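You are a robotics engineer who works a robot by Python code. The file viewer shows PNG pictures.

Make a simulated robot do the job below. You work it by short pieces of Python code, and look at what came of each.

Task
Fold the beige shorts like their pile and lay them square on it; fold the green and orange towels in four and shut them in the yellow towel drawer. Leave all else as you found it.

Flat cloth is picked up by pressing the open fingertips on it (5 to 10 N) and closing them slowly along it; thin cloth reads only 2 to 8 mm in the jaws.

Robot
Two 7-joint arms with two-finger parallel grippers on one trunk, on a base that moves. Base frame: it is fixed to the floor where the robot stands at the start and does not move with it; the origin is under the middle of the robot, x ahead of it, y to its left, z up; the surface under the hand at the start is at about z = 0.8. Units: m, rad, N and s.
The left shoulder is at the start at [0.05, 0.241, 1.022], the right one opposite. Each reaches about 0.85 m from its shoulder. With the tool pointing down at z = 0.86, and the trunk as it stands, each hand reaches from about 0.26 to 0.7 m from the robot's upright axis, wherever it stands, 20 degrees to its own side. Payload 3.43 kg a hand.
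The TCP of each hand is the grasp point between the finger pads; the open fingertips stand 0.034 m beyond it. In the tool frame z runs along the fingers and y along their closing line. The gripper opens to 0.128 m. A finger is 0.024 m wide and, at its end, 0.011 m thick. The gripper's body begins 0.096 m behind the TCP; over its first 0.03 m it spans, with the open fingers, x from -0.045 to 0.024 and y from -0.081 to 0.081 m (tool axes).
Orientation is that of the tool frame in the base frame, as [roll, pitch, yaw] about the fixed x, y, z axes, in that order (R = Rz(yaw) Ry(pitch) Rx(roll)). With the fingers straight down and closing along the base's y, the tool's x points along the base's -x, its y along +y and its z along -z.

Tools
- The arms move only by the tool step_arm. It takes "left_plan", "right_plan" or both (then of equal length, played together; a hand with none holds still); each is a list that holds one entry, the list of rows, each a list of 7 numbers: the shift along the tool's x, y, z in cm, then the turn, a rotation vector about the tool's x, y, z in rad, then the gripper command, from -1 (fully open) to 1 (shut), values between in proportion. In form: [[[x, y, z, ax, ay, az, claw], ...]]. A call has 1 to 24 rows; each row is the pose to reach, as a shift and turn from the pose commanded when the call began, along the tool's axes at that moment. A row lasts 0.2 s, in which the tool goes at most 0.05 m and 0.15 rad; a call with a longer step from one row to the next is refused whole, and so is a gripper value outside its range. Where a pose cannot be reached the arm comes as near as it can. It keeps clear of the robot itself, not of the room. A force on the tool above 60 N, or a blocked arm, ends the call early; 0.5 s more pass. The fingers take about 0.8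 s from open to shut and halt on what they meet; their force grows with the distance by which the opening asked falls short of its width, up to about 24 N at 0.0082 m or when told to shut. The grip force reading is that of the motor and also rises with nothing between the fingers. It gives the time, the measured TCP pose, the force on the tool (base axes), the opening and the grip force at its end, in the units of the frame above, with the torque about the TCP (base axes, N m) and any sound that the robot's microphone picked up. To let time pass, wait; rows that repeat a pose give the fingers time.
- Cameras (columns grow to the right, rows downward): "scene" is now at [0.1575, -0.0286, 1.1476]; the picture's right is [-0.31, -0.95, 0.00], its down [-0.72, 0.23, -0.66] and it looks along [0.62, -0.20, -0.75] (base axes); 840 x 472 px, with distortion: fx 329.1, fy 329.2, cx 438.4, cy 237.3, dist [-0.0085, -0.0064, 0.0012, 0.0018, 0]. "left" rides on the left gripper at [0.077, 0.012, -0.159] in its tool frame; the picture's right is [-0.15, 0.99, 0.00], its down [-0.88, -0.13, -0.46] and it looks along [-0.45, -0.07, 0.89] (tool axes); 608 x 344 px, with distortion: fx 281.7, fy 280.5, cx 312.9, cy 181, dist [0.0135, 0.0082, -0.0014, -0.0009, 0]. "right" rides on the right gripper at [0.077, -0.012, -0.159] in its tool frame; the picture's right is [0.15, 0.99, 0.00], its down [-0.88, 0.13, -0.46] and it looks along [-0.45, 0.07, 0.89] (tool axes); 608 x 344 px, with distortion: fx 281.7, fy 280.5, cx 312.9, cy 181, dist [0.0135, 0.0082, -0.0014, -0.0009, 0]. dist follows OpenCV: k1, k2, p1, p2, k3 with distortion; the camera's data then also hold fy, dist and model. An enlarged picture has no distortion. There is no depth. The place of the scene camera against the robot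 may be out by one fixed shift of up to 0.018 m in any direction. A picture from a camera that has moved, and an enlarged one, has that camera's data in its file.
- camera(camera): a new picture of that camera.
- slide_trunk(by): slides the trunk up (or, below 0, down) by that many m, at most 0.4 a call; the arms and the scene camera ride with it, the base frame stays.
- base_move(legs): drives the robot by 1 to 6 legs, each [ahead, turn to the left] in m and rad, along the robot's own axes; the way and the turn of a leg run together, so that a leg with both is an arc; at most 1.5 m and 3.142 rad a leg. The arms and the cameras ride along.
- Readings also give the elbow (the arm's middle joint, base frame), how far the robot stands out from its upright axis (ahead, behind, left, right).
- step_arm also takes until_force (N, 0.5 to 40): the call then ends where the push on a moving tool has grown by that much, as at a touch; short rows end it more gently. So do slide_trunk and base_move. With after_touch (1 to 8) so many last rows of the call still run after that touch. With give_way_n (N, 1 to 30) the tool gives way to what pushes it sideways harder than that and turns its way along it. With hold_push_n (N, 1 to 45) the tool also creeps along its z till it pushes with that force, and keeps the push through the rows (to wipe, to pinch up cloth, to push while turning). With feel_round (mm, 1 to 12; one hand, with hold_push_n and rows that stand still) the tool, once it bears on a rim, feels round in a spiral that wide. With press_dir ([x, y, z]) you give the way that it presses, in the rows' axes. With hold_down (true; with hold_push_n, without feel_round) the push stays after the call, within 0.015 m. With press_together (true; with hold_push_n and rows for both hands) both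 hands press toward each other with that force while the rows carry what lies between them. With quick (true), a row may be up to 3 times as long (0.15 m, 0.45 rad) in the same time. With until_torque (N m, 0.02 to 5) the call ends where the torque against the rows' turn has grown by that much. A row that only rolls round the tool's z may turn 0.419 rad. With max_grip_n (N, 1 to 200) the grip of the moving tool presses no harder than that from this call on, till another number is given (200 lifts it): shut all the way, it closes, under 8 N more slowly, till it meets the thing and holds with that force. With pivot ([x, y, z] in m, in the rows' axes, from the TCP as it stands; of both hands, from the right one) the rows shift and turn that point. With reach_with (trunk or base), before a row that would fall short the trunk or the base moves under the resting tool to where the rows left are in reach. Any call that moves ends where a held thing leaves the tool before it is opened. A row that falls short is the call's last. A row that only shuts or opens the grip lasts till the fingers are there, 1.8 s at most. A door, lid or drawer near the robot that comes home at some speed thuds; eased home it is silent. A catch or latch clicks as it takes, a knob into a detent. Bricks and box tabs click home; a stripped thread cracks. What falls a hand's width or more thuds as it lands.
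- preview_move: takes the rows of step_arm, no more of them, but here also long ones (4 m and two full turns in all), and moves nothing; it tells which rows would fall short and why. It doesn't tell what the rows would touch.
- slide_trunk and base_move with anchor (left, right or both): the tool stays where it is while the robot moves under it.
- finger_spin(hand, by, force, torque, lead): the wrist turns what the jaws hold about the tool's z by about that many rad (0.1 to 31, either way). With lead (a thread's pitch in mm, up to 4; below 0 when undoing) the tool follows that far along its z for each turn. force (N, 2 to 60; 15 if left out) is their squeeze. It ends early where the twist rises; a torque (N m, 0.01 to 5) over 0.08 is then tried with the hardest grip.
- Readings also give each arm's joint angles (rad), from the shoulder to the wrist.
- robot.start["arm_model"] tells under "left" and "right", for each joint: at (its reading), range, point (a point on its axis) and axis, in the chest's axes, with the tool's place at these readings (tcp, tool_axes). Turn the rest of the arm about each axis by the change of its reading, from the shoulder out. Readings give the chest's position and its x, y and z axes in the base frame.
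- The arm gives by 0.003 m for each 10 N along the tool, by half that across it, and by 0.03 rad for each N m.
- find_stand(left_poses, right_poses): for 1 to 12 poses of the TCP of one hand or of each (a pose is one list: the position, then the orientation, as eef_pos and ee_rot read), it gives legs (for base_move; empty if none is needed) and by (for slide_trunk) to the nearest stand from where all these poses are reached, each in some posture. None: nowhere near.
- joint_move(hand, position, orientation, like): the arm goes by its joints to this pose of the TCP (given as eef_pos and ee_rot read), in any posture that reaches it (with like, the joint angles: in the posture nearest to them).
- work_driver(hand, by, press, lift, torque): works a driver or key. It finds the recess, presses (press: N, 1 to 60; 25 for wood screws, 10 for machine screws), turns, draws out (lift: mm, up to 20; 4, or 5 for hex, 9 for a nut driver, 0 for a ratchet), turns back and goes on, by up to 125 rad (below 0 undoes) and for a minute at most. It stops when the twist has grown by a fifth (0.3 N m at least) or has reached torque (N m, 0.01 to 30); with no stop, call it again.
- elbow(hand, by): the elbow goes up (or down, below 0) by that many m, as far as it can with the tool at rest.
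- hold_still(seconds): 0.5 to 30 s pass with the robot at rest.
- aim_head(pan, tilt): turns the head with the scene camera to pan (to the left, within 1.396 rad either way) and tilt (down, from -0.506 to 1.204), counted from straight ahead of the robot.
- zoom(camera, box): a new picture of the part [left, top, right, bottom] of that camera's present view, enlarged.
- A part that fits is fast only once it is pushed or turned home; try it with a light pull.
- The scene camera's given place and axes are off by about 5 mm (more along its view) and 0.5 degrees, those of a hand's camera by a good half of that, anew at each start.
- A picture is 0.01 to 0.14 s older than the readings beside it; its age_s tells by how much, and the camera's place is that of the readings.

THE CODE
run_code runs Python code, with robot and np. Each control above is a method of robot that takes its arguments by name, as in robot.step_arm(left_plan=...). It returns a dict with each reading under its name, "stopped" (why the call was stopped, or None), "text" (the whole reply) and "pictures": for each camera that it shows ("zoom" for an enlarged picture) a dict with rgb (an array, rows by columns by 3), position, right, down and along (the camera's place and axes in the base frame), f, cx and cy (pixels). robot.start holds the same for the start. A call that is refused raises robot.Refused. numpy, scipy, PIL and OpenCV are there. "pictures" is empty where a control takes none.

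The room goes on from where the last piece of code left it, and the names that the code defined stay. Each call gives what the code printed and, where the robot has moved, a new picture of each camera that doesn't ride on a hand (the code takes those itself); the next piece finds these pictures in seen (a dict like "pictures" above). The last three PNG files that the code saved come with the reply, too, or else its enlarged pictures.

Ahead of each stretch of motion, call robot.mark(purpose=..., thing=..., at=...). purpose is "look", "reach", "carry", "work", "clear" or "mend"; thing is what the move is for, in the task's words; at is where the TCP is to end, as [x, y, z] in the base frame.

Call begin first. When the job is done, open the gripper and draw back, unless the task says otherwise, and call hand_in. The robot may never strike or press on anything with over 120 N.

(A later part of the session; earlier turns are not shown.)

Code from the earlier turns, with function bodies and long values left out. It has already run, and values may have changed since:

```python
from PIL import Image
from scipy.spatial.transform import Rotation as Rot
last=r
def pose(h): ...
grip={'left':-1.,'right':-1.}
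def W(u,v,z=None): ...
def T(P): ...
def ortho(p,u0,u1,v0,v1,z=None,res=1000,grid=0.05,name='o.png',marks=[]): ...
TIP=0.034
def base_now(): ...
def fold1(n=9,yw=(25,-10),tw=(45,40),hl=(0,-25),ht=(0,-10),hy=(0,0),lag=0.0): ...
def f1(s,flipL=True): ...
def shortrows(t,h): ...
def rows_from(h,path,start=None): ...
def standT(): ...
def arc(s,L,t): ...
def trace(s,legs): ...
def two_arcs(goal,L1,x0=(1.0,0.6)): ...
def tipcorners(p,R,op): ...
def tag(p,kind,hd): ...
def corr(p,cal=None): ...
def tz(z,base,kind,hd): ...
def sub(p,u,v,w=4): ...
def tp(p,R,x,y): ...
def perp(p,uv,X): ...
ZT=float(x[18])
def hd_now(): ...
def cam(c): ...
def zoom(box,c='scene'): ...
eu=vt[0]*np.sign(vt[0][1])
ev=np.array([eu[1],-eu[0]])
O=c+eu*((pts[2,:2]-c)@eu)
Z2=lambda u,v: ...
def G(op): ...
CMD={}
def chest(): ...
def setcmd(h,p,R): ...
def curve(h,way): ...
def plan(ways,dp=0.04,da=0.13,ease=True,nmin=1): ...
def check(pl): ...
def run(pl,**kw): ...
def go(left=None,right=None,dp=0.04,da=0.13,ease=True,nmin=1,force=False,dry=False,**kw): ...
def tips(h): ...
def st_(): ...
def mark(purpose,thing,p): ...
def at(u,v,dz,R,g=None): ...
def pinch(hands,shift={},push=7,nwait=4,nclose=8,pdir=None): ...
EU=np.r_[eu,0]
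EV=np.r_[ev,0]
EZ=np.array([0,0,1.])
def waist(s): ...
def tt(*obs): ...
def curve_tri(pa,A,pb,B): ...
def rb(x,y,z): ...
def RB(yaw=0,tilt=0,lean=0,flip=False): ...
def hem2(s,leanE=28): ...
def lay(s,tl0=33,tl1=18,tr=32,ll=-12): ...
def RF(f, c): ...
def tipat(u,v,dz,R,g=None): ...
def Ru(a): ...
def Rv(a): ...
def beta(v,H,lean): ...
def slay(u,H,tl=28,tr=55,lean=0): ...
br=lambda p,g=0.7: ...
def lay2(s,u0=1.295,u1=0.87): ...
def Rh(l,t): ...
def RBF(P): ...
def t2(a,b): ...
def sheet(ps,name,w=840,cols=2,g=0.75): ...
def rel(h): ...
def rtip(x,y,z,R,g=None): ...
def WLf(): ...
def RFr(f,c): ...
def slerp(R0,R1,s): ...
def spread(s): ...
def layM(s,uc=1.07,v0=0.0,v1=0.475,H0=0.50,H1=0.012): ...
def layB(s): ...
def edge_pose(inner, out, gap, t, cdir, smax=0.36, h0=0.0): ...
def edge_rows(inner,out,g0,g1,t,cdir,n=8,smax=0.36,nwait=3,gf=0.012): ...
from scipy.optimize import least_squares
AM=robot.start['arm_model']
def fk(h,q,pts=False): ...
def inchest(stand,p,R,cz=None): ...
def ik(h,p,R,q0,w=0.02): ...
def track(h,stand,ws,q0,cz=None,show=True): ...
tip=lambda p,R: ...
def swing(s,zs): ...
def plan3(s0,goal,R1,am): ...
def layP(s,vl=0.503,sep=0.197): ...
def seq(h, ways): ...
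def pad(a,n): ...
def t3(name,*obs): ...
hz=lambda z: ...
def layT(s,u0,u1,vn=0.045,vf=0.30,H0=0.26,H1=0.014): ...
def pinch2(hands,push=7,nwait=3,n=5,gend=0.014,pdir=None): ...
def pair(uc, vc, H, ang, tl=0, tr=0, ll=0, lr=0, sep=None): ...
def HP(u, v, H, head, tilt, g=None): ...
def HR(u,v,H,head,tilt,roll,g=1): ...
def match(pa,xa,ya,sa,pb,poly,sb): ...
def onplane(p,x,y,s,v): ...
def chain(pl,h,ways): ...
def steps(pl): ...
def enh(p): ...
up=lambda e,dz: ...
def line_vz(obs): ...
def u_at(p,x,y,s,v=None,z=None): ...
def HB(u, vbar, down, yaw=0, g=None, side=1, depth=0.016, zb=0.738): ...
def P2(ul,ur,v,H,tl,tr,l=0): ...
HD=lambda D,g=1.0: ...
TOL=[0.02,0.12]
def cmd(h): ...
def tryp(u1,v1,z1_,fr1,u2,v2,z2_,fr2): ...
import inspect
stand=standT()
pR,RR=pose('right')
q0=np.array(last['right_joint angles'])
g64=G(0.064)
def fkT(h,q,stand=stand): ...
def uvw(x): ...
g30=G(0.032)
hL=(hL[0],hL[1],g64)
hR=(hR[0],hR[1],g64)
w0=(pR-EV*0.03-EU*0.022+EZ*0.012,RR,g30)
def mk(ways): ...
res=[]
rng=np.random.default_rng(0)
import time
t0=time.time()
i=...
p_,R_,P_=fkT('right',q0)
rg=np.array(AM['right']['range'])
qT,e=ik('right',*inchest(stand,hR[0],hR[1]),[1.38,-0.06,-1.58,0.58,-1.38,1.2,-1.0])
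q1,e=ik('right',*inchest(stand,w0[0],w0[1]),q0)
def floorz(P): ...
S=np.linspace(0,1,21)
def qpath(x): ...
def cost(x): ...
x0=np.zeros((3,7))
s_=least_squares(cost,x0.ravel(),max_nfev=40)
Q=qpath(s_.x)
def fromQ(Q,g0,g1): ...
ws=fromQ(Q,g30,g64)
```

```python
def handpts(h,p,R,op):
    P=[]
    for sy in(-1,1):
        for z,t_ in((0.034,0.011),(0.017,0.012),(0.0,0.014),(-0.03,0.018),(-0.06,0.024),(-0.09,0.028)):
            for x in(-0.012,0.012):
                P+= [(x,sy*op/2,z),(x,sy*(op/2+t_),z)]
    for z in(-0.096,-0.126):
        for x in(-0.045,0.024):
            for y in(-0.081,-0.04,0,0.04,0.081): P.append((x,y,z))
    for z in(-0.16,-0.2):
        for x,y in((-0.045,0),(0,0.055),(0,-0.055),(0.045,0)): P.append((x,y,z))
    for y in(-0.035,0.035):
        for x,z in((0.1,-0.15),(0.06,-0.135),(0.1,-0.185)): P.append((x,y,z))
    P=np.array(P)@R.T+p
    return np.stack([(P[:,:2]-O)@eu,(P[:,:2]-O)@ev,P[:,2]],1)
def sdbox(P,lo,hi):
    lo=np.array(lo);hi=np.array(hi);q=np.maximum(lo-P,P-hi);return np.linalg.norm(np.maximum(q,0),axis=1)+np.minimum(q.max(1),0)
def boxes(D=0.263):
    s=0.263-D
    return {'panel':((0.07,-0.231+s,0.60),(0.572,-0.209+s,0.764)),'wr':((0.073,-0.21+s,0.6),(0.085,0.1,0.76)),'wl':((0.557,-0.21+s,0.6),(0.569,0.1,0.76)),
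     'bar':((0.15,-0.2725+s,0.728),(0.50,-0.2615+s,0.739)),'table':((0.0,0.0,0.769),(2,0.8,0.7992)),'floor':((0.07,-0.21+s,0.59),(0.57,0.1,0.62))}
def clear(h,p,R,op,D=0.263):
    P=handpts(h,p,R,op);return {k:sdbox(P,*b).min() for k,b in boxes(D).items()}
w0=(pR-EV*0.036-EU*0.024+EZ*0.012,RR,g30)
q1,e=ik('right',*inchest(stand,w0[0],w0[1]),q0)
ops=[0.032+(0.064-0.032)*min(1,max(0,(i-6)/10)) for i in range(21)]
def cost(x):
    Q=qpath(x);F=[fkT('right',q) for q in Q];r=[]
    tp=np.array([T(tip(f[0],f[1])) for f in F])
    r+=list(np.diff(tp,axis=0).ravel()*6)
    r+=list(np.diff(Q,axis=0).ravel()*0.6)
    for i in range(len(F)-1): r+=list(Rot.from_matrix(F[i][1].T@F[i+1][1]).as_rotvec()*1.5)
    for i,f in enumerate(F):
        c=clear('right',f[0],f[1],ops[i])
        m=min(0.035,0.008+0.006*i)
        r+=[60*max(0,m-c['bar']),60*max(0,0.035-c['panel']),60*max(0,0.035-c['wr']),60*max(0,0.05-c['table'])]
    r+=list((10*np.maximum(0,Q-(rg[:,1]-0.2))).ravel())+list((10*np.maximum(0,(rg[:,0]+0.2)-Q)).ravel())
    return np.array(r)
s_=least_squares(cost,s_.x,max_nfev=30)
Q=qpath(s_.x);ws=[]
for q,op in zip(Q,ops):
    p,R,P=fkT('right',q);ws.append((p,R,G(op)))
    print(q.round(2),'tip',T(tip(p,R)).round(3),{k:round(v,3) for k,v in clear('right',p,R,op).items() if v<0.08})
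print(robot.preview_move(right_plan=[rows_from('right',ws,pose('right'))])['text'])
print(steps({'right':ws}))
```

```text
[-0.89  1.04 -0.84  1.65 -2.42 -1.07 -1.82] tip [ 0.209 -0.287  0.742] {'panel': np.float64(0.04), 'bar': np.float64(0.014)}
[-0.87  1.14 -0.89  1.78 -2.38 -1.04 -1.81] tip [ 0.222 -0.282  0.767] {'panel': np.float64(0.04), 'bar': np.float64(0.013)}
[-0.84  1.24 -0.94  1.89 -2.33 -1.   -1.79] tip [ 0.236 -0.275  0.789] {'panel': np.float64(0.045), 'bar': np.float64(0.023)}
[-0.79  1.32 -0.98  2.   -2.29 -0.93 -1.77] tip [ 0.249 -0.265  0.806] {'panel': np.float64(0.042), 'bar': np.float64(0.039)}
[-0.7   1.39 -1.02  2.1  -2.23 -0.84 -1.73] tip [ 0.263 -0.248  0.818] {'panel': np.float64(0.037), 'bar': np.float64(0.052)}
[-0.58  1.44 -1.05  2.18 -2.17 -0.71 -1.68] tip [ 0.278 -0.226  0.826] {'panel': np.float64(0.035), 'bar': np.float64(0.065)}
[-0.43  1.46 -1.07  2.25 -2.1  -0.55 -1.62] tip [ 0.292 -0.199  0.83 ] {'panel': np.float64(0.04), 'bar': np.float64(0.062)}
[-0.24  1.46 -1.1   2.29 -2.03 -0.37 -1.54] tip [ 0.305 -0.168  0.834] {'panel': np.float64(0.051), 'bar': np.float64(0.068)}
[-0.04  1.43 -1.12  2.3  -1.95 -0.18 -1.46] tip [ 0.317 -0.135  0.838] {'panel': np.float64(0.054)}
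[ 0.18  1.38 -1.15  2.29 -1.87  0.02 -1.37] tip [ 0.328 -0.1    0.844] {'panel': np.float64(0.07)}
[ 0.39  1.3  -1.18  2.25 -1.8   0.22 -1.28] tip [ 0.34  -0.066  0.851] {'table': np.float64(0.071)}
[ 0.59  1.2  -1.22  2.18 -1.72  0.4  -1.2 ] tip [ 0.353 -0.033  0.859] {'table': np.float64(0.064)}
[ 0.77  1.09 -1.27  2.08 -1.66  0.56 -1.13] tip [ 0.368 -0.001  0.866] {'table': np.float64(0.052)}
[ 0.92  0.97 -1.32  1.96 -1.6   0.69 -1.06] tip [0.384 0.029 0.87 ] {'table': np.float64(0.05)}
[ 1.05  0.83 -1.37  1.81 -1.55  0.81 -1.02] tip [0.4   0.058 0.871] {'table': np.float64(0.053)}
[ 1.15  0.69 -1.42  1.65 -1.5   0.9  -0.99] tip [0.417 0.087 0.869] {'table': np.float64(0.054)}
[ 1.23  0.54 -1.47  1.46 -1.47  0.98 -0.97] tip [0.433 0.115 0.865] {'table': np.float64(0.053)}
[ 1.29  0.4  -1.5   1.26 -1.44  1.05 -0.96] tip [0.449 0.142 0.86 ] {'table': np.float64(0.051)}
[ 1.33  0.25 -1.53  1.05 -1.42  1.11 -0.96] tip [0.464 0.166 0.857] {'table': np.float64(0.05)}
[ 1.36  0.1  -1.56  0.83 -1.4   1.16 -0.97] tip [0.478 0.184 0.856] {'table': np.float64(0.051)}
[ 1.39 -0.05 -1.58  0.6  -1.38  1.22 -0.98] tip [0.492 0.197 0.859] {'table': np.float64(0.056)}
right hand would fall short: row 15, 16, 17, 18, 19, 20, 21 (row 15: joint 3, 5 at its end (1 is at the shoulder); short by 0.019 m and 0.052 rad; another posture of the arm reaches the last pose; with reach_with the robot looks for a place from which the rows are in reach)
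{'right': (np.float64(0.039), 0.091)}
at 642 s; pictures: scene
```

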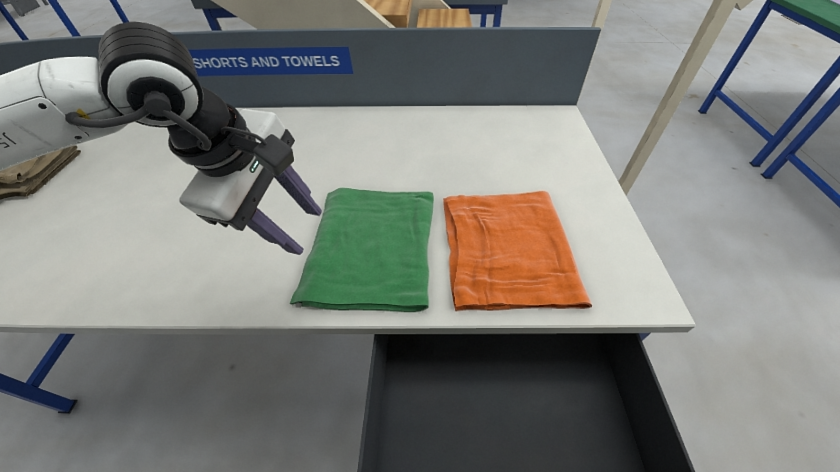

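```python
def variant(a,b):
    out=[]
    for i,(p,R,g) in enumerate(ws):
        w=np.sin(np.pi*i/20)**2
        tp=tip(p,R);R2=R@Rot.from_rotvec([a*w,b*w,0]).as_matrix()
        out.append((tp-R2[:,2]*TIP,R2,g))
    return out
vals=[-0.4,-0.3,-0.2,-0.1,0,0.1,0.2,0.3,0.4]
for a in vals:
    line=''
    for b in vals:
        t=robot.preview_move(right_plan=[rows_from('right',variant(a,b),pose('right'))])['text']
        line+=' ok' if 'every row' in t else ' --'
    print(f'{a:5.1f}',line)
```

```text
-0.4  -- -- -- -- ok ok -- -- --
 -0.3  -- -- -- ok ok ok -- -- --
 -0.2  -- -- -- ok ok -- -- -- --
 -0.1  -- -- -- ok ok -- -- -- --
  0.0  -- -- -- -- -- -- -- -- --
  0.1  -- -- -- -- -- -- -- -- --
  0.2  -- -- -- -- -- -- -- -- --
  0.3  -- -- -- -- -- -- -- -- --
  0.4  -- -- -- -- -- -- -- -- --
at 642 s; pictures: scene
```

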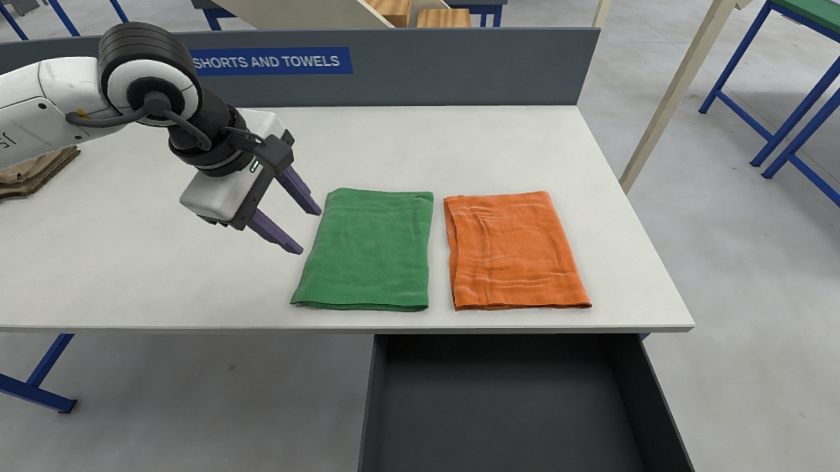

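```python
V=variant(-0.25,-0.03)
print([round(min(clear('right',p,R,0.064*(1-g)).values()),3) for p,R,g in V])
pc,Rc=cmd('right');print(T(pc),T(pR))
Rr=[(pc,Rc,g30)]*2+[((pc+V[0][0])/2,slerp(Rc,V[0][1],0.5),g30)]+V
pl0,Rl0=cmd('left')
n=len(Rr);L=[]
for i in range(n):
    s=np.clip((i-7)/(n-1-7),0,1);s=s*s*(3-2*s)
    L.append((pl0+(hL[0]-pl0)*s,slerp(Rl0,hL[1],s),grip['left']+(g64-grip['left'])*s))
pl={'left':L,'right':Rr};print(n,steps(pl));t=check(pl);print(t)
print(np.linalg.norm(Rr[3][0]-Rr[2][0]))
if 'every row' in t:
    mark('reach','green towel',hR[0]);r=run(pl);TOL[:]=[0.004,0.04];st_()
    pL_=cam('left');pR_=cam('right');Image.fromarray(np.vstack([pL_['rgb'],pR_['rgb']])).save('h.png')
```

```text
[np.float64(0.014), np.float64(0.013), np.float64(0.023), np.float64(0.039), np.float64(0.035), np.float64(0.034), np.float64(0.038), np.float64(0.045), np.float64(0.031), np.float64(0.042), np.float64(0.067), np.float64(0.06), np.float64(0.048), np.float64(0.045), np.float64(0.049), np.float64(0.05), np.float64(0.05), np.float64(0.049), np.float64(0.049), np.float64(0.051), np.float64(0.056)]
[ 0.2125 -0.2891  0.7375] [ 0.2134 -0.2773  0.7396]
24 {'left': (np.float64(0.015), 0.036), 'right': (np.float64(0.038), 0.118)}
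every row is in reach
0.01816242040484144
t 647.7 stand [ 0.4396 -0.4034  0.0014] chest z 1.2144
  left tip [0.669  0.1961 0.8585] F [-0.8, -1.6, 0.6] open 0.0634 ff 0.0 q [1.374, 0.497, -1.484, 1.004, -1.635, 1.424, -1.073]
  right tip [0.4807 0.1963 0.8558] F [-0.9, 0.7, -0.4] open 0.0637 ff 0.0 q [1.176, -0.12, -0.843, 0.618, -2.122, 1.456, -1.021]
at 648 s; pictures: scene, h.png
```

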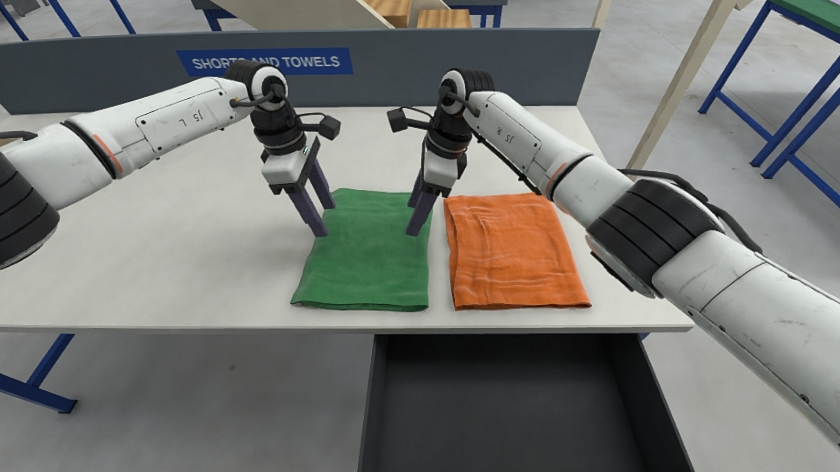

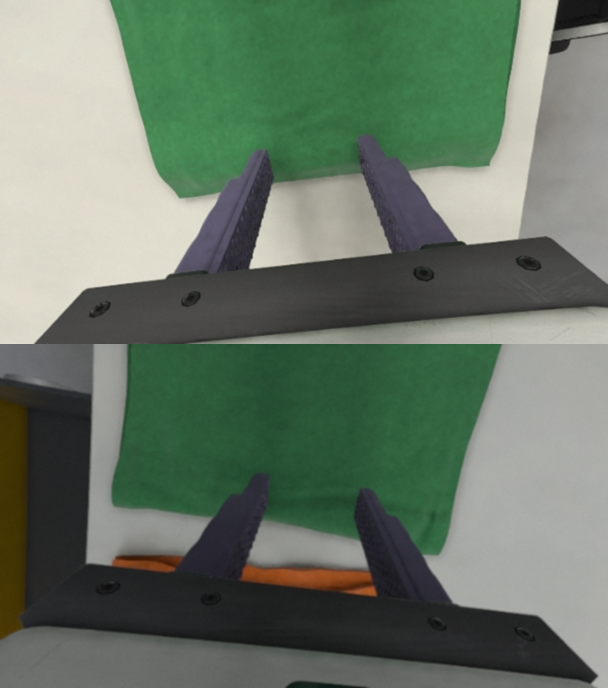

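```python
print(last['text'])
for h,e in(('left',hL),('right',hR)):
    p,R=pose(h);print(h,uvw(p-e[0]).round(4),uvw(Rot.from_matrix(R@e[1].T).as_rotvec()).round(3))
a=ortho(pL_,0.40,0.78,-0.02,0.40,ZT+0.006,1500,0.05,'a.png');b=ortho(pR_,0.38,0.76,-0.02,0.40,ZT+0.006,1500,0.05,'b.png')
```

```text
t: 647.7
left_eef_pos: [0.8113, 0.1061, 0.893]
left_ee_rot: [-3.136, -0.091, -1.956]
left_ft_force: [-0.8, -1.6, 0.6]
left_ft_torque: [0.33, -0.24, 0.09]
left_opening: 0.0634
left_finger_force: 0.0
left_joint angles: [1.374, 0.497, -1.484, 1.004, -1.635, 1.424, -1.073]
left_elbow: [0.616, 0.346, 1.161]
right_eef_pos: [0.7419, -0.0647, 0.8919]
right_ee_rot: [-3.136, -0.347, 1.182]
right_ft_force: [-0.9, 0.7, -0.4]
right_ft_torque: [-0.33, -0.14, -0.11]
right_opening: 0.0637
right_finger_force: 0.0
right_joint angles: [1.176, -0.12, -0.843, 0.618, -2.122, 1.456, -1.021]
right_elbow: [0.414, -0.177, 1.109]
left joints allow a turn about the tool's z of: [1.92, -4.014]
right joints allow a turn about the tool's z of: [4.189, -1.92]
trunk travel left (down, up): [-0.385, 0.016]
robot x, y, heading: [0.1714, 0.1252, -0.388]
stands out: [0.66, 0.28, 0.44, 0.3]
chest position: [0.1731, 0.1262, 1.2144]
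chest axes: [[0.9258, -0.3781, 0.0], [0.3781, 0.9258, 0.0], [0.0, 0.0, 1.0]]
head pan, tilt: [0.0, 0.86]
left [-0.0002 -0.0011 -0.    ] [-0.006 -0.004  0.005]
right [ 0.0001 -0.0005  0.0008] [ 0.005 -0.002  0.002]
at 648 s; pictures: a.png, b.png
```

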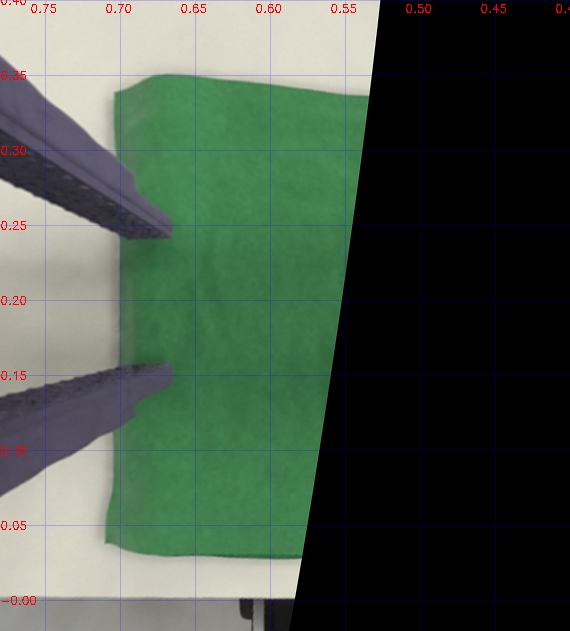

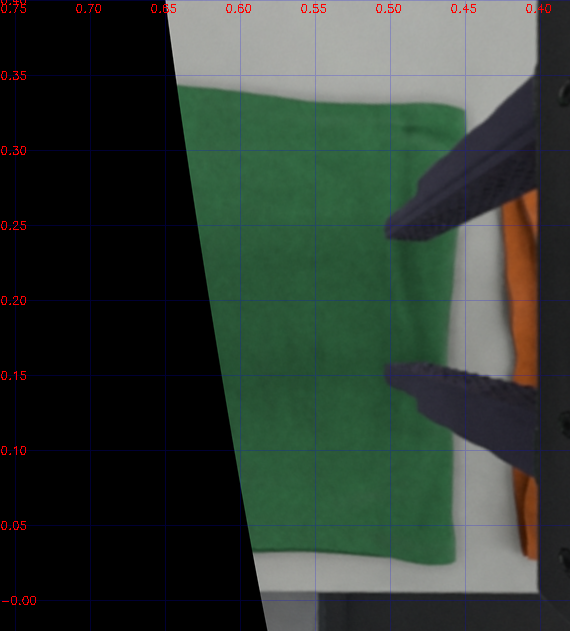

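```python
eL=P2(0.660,0.492,0.198,0.011,5,20)[0];eR=P2(0.660,0.492,0.188,0.014,5,20)[1]
eL=(eL[0],eL[1],g64);eR=(eR[0],eR[1],g64)
go([up(eL,-0.015)],[up(eR,-0.015)],dry=True)
mark('reach','green towel',eR[0])
go([eL],[eR],dp=0.02,nmin=3);st_()
mark('work','green towel',eR[0])
r=pinch2(['left','right'],push=8,nwait=4,n=8,gend=0.02);st_()
pL_=cam('left');pR_=cam('right');Image.fromarray(np.vstack([pL_['rgb'],pR_['rgb']])).save('h.png')
```

```text
2 rows: every row is in reach
t 648.8 stand [ 0.4396 -0.4034  0.0014] chest z 1.2145
  left tip [0.6668 0.197  0.8115] F [0.0, -1.5, 2.3] open 0.0632 ff 0.1 q [1.3, 0.454, -1.499, 0.922, -1.658, 1.34, -1.11]
  right tip [0.4803 0.1874 0.8094] F [0.8, 0.7, -0.6] open 0.0637 ff 0.1 q [1.1, -0.113, -0.874, 0.614, -2.135, 1.372, -1.042]
t 654.2 stand [ 0.4396 -0.4034  0.0014] chest z 1.2144
  left tip [0.6659 0.1974 0.8089] F [-0.4, -3.2, 7.6] open 0.0121 ff 22.3 q [1.297, 0.442, -1.501, 0.904, -1.66, 1.337, -1.115]
  right tip [0.4846 0.1881 0.8061] F [-0.5, 1.0, 8.2] open 0.0122 ff 22.7 q [1.107, -0.131, -0.878, 0.574, -2.128, 1.349, -1.058]
at 654 s; pictures: scene, h.png
```

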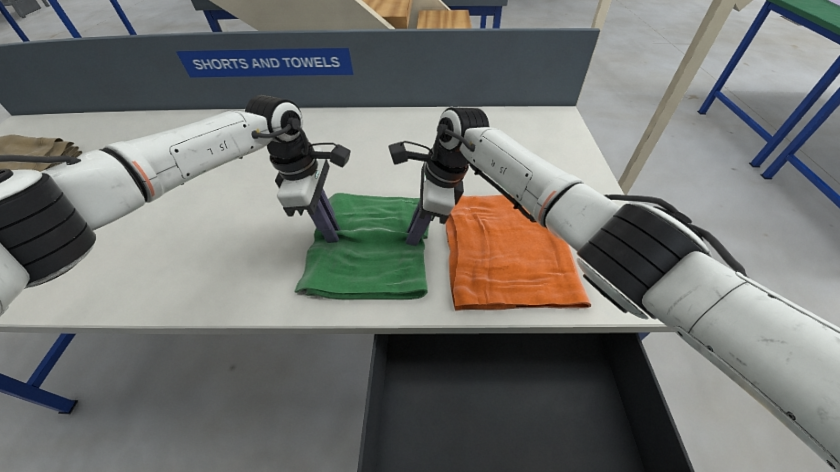

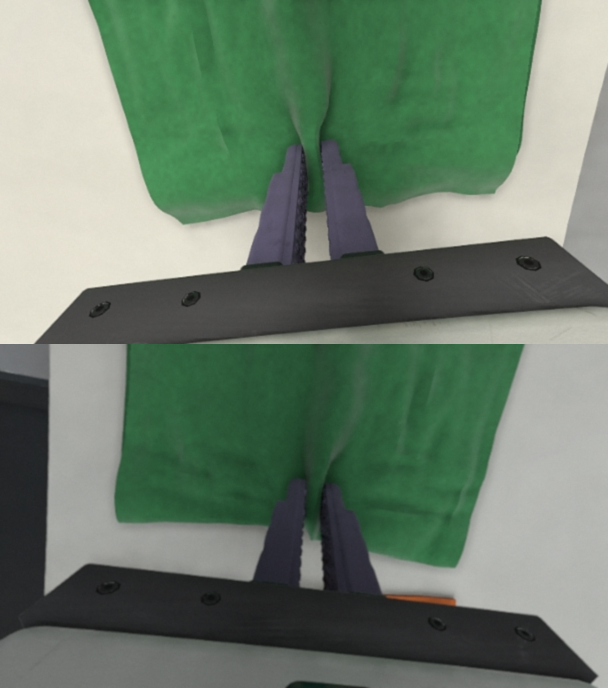

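```python
CMD.clear()
tl_=T(tip(*pose('left')));tr_=T(tip(*pose('right')));print(tl_,tr_)
S0=np.linalg.norm((tl_-tr_)[:2])-0.002;print(S0)
def Q2(uc,v,z,tl,tr,g=1.0,sep=None,l=0,dv=0):
    sep=S0 if sep is None else sep
    a=P2(uc+sep/2,uc-sep/2,v+dv,z-ZT,tl,tr,l)[0];b=P2(uc+sep/2,uc-sep/2,v-dv,z-ZT,tl,tr,l)[1]
    return (a[0],a[1],g),(b[0],b[1],g)
def two(ws): return [w[0] for w in ws],[w[1] for w in ws]
uc0=(tl_[0]+tr_[0])/2
w1=[Q2(uc0,0.190,0.87,5,19,dv=0.004),Q2(uc0-0.005,0.17,0.95,6,16,dv=0.002),Q2(uc0-0.03,0.12,0.99,6,13)]
w2=[Q2(0.45,0.02,0.99,6,11),Q2(0.335,-0.045,0.96,6,10),Q2(0.32,-0.04,0.86,6,10),Q2(0.32,-0.033,0.775,6,10),Q2(0.32,-0.06,0.73,6,10),Q2(0.32,-0.11,0.683,6,10),Q2(0.32,-0.148,0.66,6,10)]
go(*two(w1+w2),dry=True)
for w in w2:
    print([{k:round(float(v),3) for k,v in clear(h,e[0],e[1],0.012).items() if v<0.05} for h,e in zip(('left','right'),w)])
mark('carry','green towel',w1[-1][1][0])
go(*two(w1),dp=0.025);st_()
pL_=cam('left');pR_=cam('right');Image.fromarray(np.vstack([pL_['rgb'],pR_['rgb']])).save('h.png')
```

```text
[0.6589 0.1974 0.8095] [0.4959 0.1881 0.8103]
0.16132579905590433
29 rows: every row is in reach
[{}, {}]
[{}, {}]
[{}, {}]
[{'table': 0.015}, {'table': 0.015}]
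[{'table': 0.036}, {'table': 0.036}]
[{'panel': 0.047, 'table': 0.03}, {'panel': 0.043, 'table': 0.029}]
[{'panel': 0.021, 'floor': 0.039}, {'panel': 0.016, 'floor': 0.038}]
t 656.5 stand [ 0.4396 -0.4034  0.0014] chest z 1.2141
  left tip [0.6373 0.1202 0.9845] F [-0.3, -1.5, -1.8] open 0.0115 ff 21.0 q [1.543, 0.668, -1.401, 1.489, -1.532, 1.646, -0.742]
  right tip [0.4537 0.1197 0.9816] F [0.8, 1.2, -0.3] open 0.0106 ff 18.6 q [1.251, 0.079, -0.927, 1.262, -1.977, 1.833, -0.574]
at 656 s; pictures: scene, h.png
```

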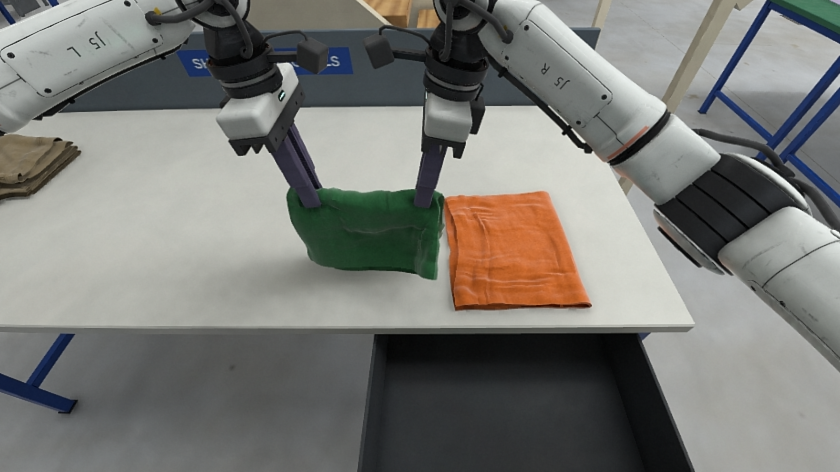

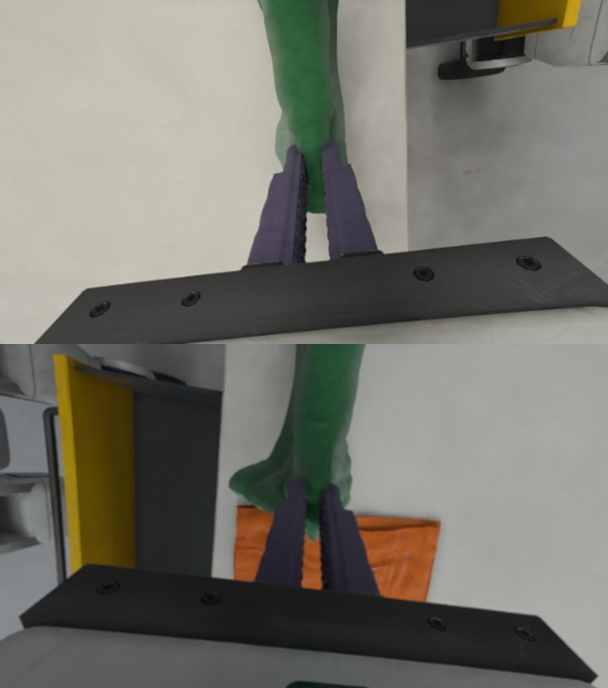

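```python
z1=zoom([270,165,470,295]);Image.fromarray(z1['rgb']).save('z1.png')
z2=zoom([190,20,410,200],'right');Image.fromarray(z2['rgb']).save('z2.png')
z3=zoom([200,0,420,220],'left');Image.fromarray(z3['rgb']).save('z3.png')
print(z1['rgb'].shape,z2['rgb'].shape)
```

```text
(475, 840, 3) (346, 608, 3)
at 660 s; pictures: z1.png, z2.png, z3.png
```

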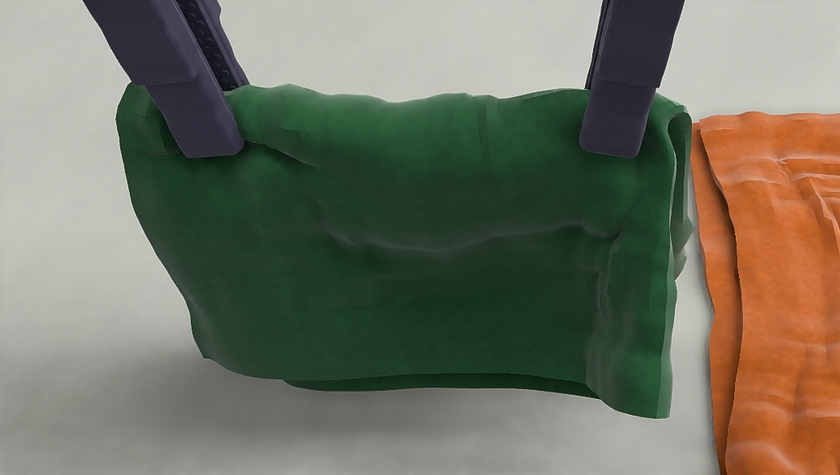

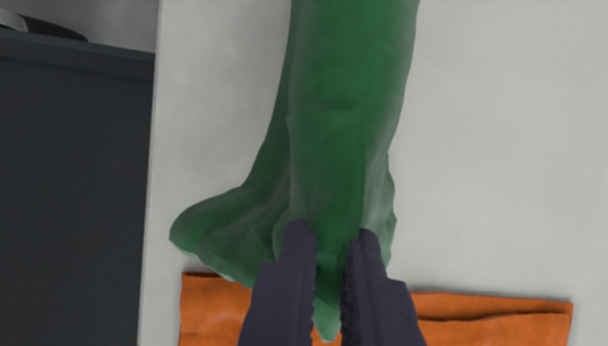

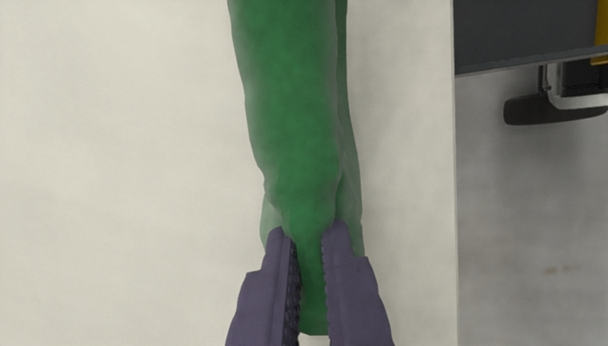

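```python
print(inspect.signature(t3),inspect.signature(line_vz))
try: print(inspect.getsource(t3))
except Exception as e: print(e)
def ray(p,x,y):
    dvec=np.array(p['along'])+np.array(p['right'])*(x-p['cx'])/p['f']+np.array(p['down'])*(y-p['cy'])/p['f']
    return np.array(p['position'],float),dvec/np.linalg.norm(dvec)
def at_v(p,x,y,v):
    o,dv_=ray(p,x,y);t=(v-T(o)[1])/(dv_@EV);return T(o+dv_*t)
def tri(rs):
    A=sum(np.eye(3)-np.outer(dv_,dv_) for o,dv_ in rs);b=sum((np.eye(3)-np.outer(dv_,dv_))@o for o,dv_ in rs);x=np.linalg.solve(A,b)
    return T(x).round(3),[round(float(np.linalg.norm(np.cross(x-o,dv_))),4) for o,dv_ in rs]
print('corner',tri([ray(z1,668,417),ray(z2,172,240)]))
print('hinge',tri([ray(z1,590,398),ray(z2,248,185)]))
for x,y in((205,357),(290,380),(450,375),(450,388)): print((x,y),at_v(z1,x,y,0.105).round(3),at_v(z1,x,y,0.12).round(3))
for uc in(0.32,0.37,0.41):
  for l in(25,35,45):
    ws_=[Q2(0.48,0.03,0.99,6,11,l=l*0.2),Q2(uc+0.01,-0.045,0.95,6,10,l=l*0.5),Q2(uc,-0.045,0.86,6,10,l=l*0.9),Q2(uc,-0.028,0.765,6,10,l=l),Q2(uc,-0.06,0.72,6,10,l=l*0.75),Q2(uc,-0.11,0.68,6,10,l=l*0.3),Q2(uc,-0.148,0.66,6,10)]
    print(uc,l,end=' ');go(*two(ws_),dry=True)
```

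```text
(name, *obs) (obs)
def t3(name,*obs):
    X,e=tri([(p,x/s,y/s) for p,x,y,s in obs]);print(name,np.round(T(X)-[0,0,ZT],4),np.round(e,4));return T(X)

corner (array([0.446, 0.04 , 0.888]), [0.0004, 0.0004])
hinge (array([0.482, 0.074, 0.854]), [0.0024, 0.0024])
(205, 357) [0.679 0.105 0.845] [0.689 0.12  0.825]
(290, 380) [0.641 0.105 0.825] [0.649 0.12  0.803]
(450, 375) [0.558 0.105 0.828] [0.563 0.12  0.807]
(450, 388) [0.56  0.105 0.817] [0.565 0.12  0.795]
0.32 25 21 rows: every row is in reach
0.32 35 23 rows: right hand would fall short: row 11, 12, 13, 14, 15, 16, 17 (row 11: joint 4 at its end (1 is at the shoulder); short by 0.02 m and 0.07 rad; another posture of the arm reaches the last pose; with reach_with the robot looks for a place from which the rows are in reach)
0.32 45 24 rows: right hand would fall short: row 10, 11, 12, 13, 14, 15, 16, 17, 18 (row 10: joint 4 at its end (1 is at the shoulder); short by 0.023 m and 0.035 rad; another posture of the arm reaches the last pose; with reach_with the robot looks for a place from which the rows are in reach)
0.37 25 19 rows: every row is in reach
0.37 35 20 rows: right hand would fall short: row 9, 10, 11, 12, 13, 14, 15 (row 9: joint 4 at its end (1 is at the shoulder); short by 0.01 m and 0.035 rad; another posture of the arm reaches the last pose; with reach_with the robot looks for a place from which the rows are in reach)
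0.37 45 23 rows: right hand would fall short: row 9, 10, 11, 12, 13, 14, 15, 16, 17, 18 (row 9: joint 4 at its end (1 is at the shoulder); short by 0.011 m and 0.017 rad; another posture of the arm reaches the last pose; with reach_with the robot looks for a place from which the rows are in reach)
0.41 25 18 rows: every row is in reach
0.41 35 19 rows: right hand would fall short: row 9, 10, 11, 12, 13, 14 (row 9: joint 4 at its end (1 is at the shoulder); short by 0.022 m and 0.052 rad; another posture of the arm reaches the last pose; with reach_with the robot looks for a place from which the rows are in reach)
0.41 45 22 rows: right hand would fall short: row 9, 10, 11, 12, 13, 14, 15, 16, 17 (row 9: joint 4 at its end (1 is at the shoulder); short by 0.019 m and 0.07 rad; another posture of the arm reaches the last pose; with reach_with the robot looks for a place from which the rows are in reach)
at 660 s; pictures: scene
```

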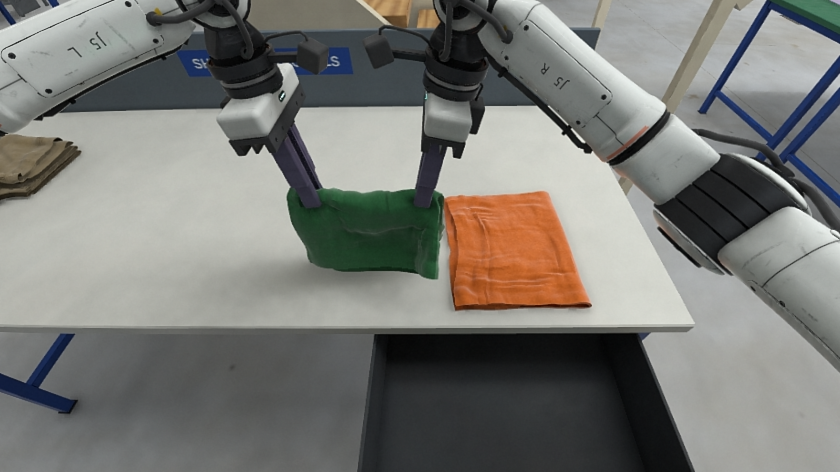

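```python
import linecache
ray_new,tri_new=ray,tri
src={}
for k,v in list(linecache.cache.items()):
    if len(v)>=3 and isinstance(v[2],list):
        txt=''.join(v[2])
        if ('def ray(' in txt or 'def tri(' in txt) and 'def at_v' not in txt and 'linecache' not in txt and 'site-packages' not in k and '/lib/' not in k:
            import ast
            for node in ast.parse(txt).body:
                if isinstance(node,ast.FunctionDef) and node.name in('ray','tri'): src[node.name]=ast.get_source_segment(txt,node)
for k,v in src.items(): print(v);exec(v,globals())
def at_v(p,x,y,v):
    o,dv_=ray_new(p,x,y);t=(v-T(o)[1])/(dv_@EV);return T(o+dv_*t)
for uc in(0.24,0.32,0.41):
  for l in(30,35,40,45,50):
    ws_=[Q2(0.48,0.03,0.99,6,11,l=3),Q2(uc+0.01,-0.035,0.95,6,10,l=8),Q2(uc,-0.035,0.86,6,10,l=20),Q2(uc,-0.028,0.79,6,10,l=l*0.85),Q2(uc,-0.016,0.755,6,10,l=l),Q2(uc,-0.06,0.72,6,10,l=l*0.7),Q2(uc,-0.11,0.68,6,10,l=l*0.3),Q2(uc,-0.155,0.66,6,10)]
    pl=plan(dict(zip(('left','right'),two(ws_))));t=check(pl);print(uc,l,t[:150])
```

```text
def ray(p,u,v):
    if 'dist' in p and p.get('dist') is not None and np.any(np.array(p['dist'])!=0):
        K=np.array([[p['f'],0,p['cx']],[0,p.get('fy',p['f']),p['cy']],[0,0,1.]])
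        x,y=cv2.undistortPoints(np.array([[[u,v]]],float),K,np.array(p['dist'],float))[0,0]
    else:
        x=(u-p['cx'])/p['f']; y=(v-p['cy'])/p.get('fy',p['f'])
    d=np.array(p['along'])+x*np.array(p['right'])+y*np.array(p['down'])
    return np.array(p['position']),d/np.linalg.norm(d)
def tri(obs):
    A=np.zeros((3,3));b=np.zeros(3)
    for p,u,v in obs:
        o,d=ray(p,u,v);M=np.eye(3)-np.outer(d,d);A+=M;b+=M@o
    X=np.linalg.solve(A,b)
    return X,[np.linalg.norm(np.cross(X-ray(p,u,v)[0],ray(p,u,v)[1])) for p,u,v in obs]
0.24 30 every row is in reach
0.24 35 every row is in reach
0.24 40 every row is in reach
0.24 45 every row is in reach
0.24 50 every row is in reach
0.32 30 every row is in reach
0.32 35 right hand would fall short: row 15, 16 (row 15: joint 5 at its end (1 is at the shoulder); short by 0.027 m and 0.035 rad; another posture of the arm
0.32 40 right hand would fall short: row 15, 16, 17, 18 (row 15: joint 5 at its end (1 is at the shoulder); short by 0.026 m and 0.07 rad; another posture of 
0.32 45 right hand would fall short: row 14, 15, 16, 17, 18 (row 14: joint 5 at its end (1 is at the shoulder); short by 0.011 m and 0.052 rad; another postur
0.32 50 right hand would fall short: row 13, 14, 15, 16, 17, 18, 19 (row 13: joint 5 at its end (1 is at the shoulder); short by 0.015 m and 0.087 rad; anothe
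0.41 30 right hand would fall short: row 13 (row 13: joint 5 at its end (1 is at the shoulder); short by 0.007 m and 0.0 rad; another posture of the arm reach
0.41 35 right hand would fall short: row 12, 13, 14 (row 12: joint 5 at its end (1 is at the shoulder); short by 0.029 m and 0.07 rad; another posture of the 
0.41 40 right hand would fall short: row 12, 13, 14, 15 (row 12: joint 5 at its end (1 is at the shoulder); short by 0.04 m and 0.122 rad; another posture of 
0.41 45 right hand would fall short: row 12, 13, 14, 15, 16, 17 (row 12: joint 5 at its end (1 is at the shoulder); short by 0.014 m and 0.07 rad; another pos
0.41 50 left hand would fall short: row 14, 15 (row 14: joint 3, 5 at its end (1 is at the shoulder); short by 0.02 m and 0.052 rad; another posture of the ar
at 660 s; pictures: scene
```

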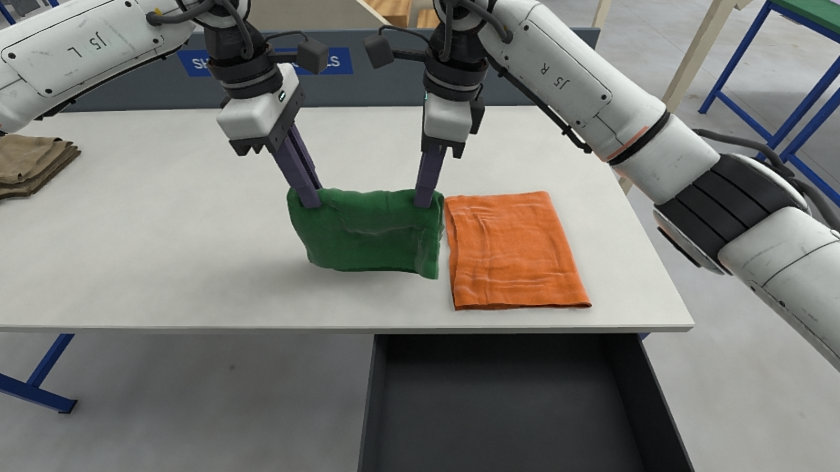

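```python
def layw(uc,l):
    A=[Q2(0.47,0.025,0.99,6,11,l=3),Q2(uc+0.04,-0.04,0.96,6,10,l=8),Q2(uc,-0.05,0.87,6,10,l=20),Q2(uc,-0.038,0.785,6,10,l=l*0.9)]
    B=[Q2(uc,-0.016,0.755,6,10,l=l),Q2(uc,-0.06,0.72,6,10,l=l*0.7),Q2(uc,-0.11,0.68,6,10,l=l*0.3),Q2(uc,-0.155,0.66,6,10)]
    return A,B
for uc in(0.29,0.28,0.27,0.26,0.25):
    A,B=layw(uc,45);pl=plan(dict(zip(('left','right'),two(A+B))));t=check(pl);print(uc,t[:120])
ucG=0.26
A,B=layw(ucG,45)
for w in A+B:
    print([{k:round(float(v),3) for k,v in clear(h,e[0],e[1],0.012).items() if v<0.04} for h,e in zip(('left','right'),w)])
```

```text
0.29 every row is in reach
0.28 every row is in reach
0.27 every row is in reach
0.26 every row is in reach
0.25 every row is in reach
[{}, {}]
[{}, {}]
[{}, {}]
[{'table': 0.024}, {'table': 0.024}]
[{'table': 0.004}, {'wr': 0.035, 'table': 0.004}]
[{'panel': 0.024}, {'panel': 0.023, 'wr': 0.034}]
[{'panel': 0.018}, {'panel': 0.014, 'wr': 0.033}]
[{'panel': 0.021, 'floor': 0.039}, {'panel': 0.017, 'wr': 0.034, 'floor': 0.038}]
at 660 s; pictures: scene
```

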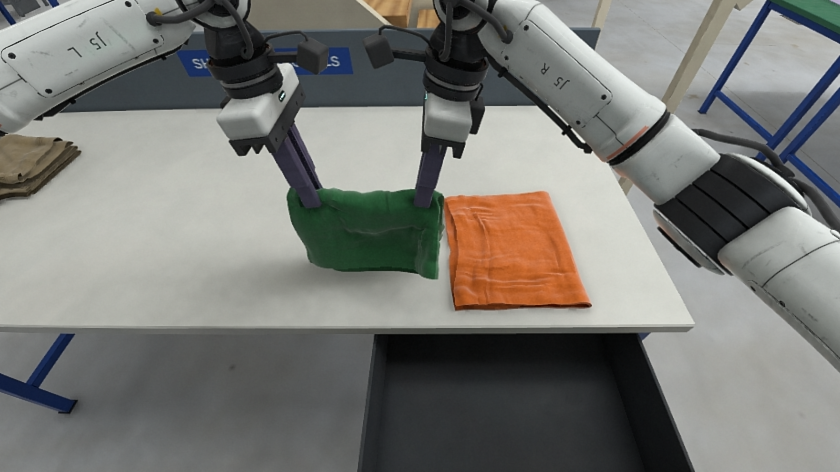

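```python
ucG=0.28;A,B=layw(ucG,45)
mark('carry','green towel',B[-1][1][0])
go(*two(A),dp=0.03,da=0.1);st_()
pL_=cam('left');pR_=cam('right');Image.fromarray(np.vstack([pL_['rgb'],pR_['rgb']])).save('h.png')
```

```text
t 664.9 stand [ 0.4396 -0.4034  0.0014] chest z 1.2142
  left tip [ 0.3663 -0.039   0.7853] F [-1.4, -3.9, 0.1] open 0.0115 ff 20.9 q [1.255, -0.14, -2.147, 1.873, -2.688, 1.56, 0.709]
  right tip [ 0.1902 -0.0367  0.7833] F [-0.2, 1.6, 0.7] open 0.0079 ff 23.1 q [-0.628, 0.485, -0.028, 2.351, -2.85, 0.92, -1.255]
at 665 s; pictures: scene, h.png
```

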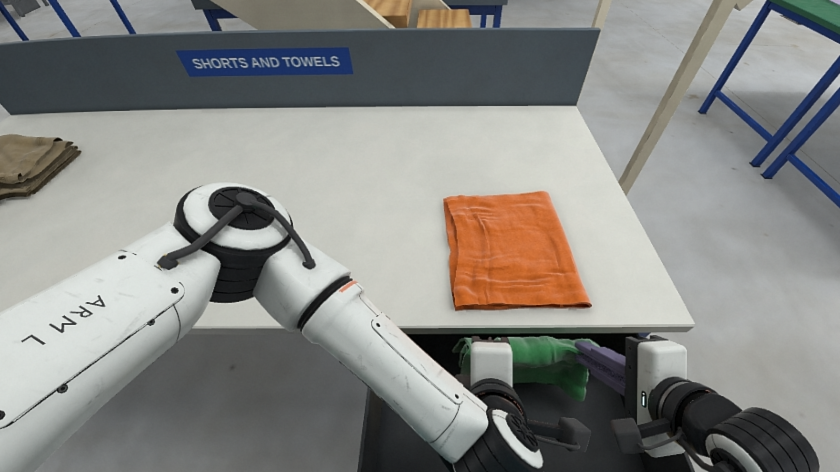

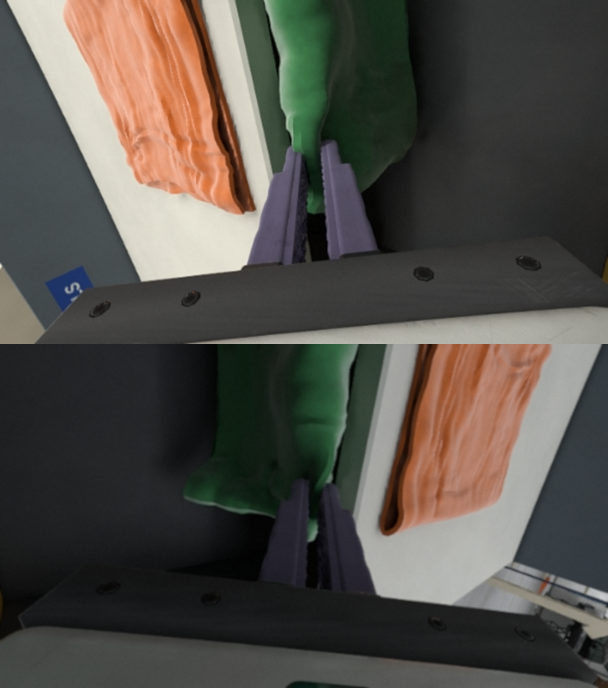

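```python
z1=zoom([440,315,640,425]);Image.fromarray(br(z1['rgb'],1.5) if False else z1['rgb']).save('z1.png')
z2=zoom([150,0,430,220],'right');Image.fromarray(np.clip(255*(z2['rgb']/255.)**0.6,0,255).astype(np.uint8)).save('z2.png')
z3=zoom([220,0,500,230],'left');Image.fromarray(np.clip(255*(z3['rgb']/255.)**0.6,0,255).astype(np.uint8)).save('z3.png')
```

```text
at 667 s; pictures: z1.png, z2.png, z3.png
```

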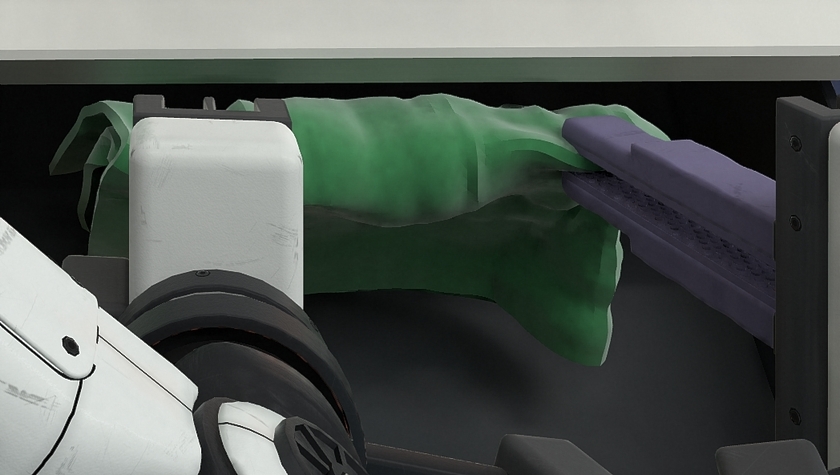

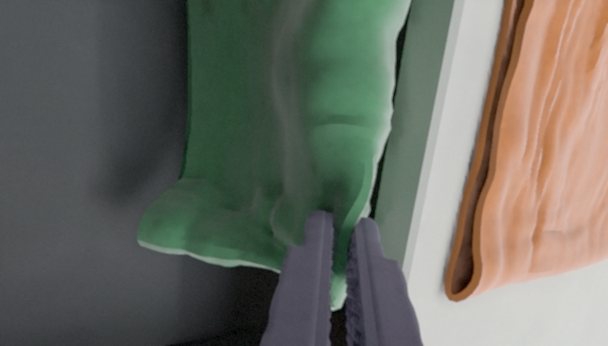

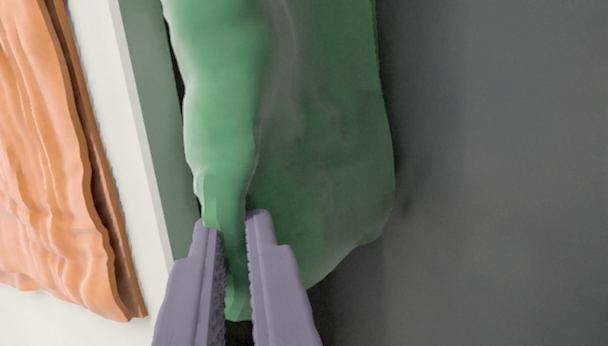

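```python
for nm,a,b in(('corner',(603,364),(140,241)),('hinge',(495,300),(183,178))):
    X,e=tri([(z1,*a),(z2,*b)]);print(nm,T(X).round(3),np.round(e,4))
for zz in(0.62,0.63,0.64):
    o,dv_=ray(z1,400,290);t=(zz-o[2])/dv_[2];a=T(o+dv_*t)
    o,dv_=ray(z2,187,60);t=(zz-o[2])/dv_[2];b=T(o+dv_*t)
    o,dv_=ray(z3,385,100);t=(zz-o[2])/dv_[2];c=T(o+dv_*t)
    o,dv_=ray(z3,393,205);t=(zz-o[2])/dv_[2];e=T(o+dv_*t)
    print(zz,a.round(3),b.round(3),c.round(3),e.round(3))
```

```text
corner [ 0.167 -0.078  0.646] [0.0019 0.0019]
hinge [ 0.206 -0.047  0.636] [0.0018 0.0018]
0.62 [ 0.247 -0.039  0.62 ] [ 0.279 -0.039  0.62 ] [ 0.314 -0.045  0.62 ] [ 0.389 -0.049  0.62 ]
0.63 [ 0.25  -0.042  0.63 ] [ 0.278 -0.043  0.63 ] [ 0.314 -0.049  0.63 ] [ 0.386 -0.053  0.63 ]
0.64 [ 0.253 -0.045  0.64 ] [ 0.277 -0.048  0.64 ] [ 0.313 -0.053  0.64 ] [ 0.384 -0.057  0.64 ]
at 667 s; pictures: none, as the robot has not moved
```

```python
B=[Q2(ucG,-0.024,0.777,6,10,l=42),Q2(ucG,-0.034,0.757,6,10,l=41),Q2(ucG,-0.075,0.715,6,10,l=28),Q2(ucG,-0.125,0.679,6,10,l=11),Q2(ucG,-0.164,0.66,6,10)]
for w in B:
    print([{k:round(float(v),3) for k,v in clear(h,e[0],e[1],0.012).items() if v<0.04} for h,e in zip(('left','right'),w)])
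mark('carry','green towel',B[-1][1][0])
go(*two(B),dp=0.02,da=0.08);st_()
pL_=cam('left');pR_=cam('right')
gam=lambda im,g=0.65:np.clip(255*(im/255.)**g,0,255).astype(np.uint8)
Image.fromarray(gam(np.vstack([pL_['rgb'],pR_['rgb']]))).save('h.png')
```

```text
[{'table': 0.011}, {'table': 0.01}]
[{'table': 0.02}, {'table': 0.02}]
[{'panel': 0.023}, {'panel': 0.019}]
[{'panel': 0.022}, {'panel': 0.017}]
[{'panel': 0.015, 'floor': 0.039}, {'panel': 0.015, 'floor': 0.038}]
t 670.5 stand [ 0.4396 -0.4034  0.0014] chest z 1.2141
  left tip [ 0.3691 -0.1655  0.6592] F [0.8, -2.2, -0.9] open 0.0113 ff 21.0 q [1.047, -0.038, -2.072, 1.62, -2.206, 1.086, 0.354]
  right tip [ 0.1891 -0.1642  0.6582] F [0.3, 1.2, 0.0] open 0.0074 ff 21.6 q [-0.421, 0.511, -0.171, 2.065, -2.594, 1.466, -1.208]
at 671 s; pictures: scene, h.png
```

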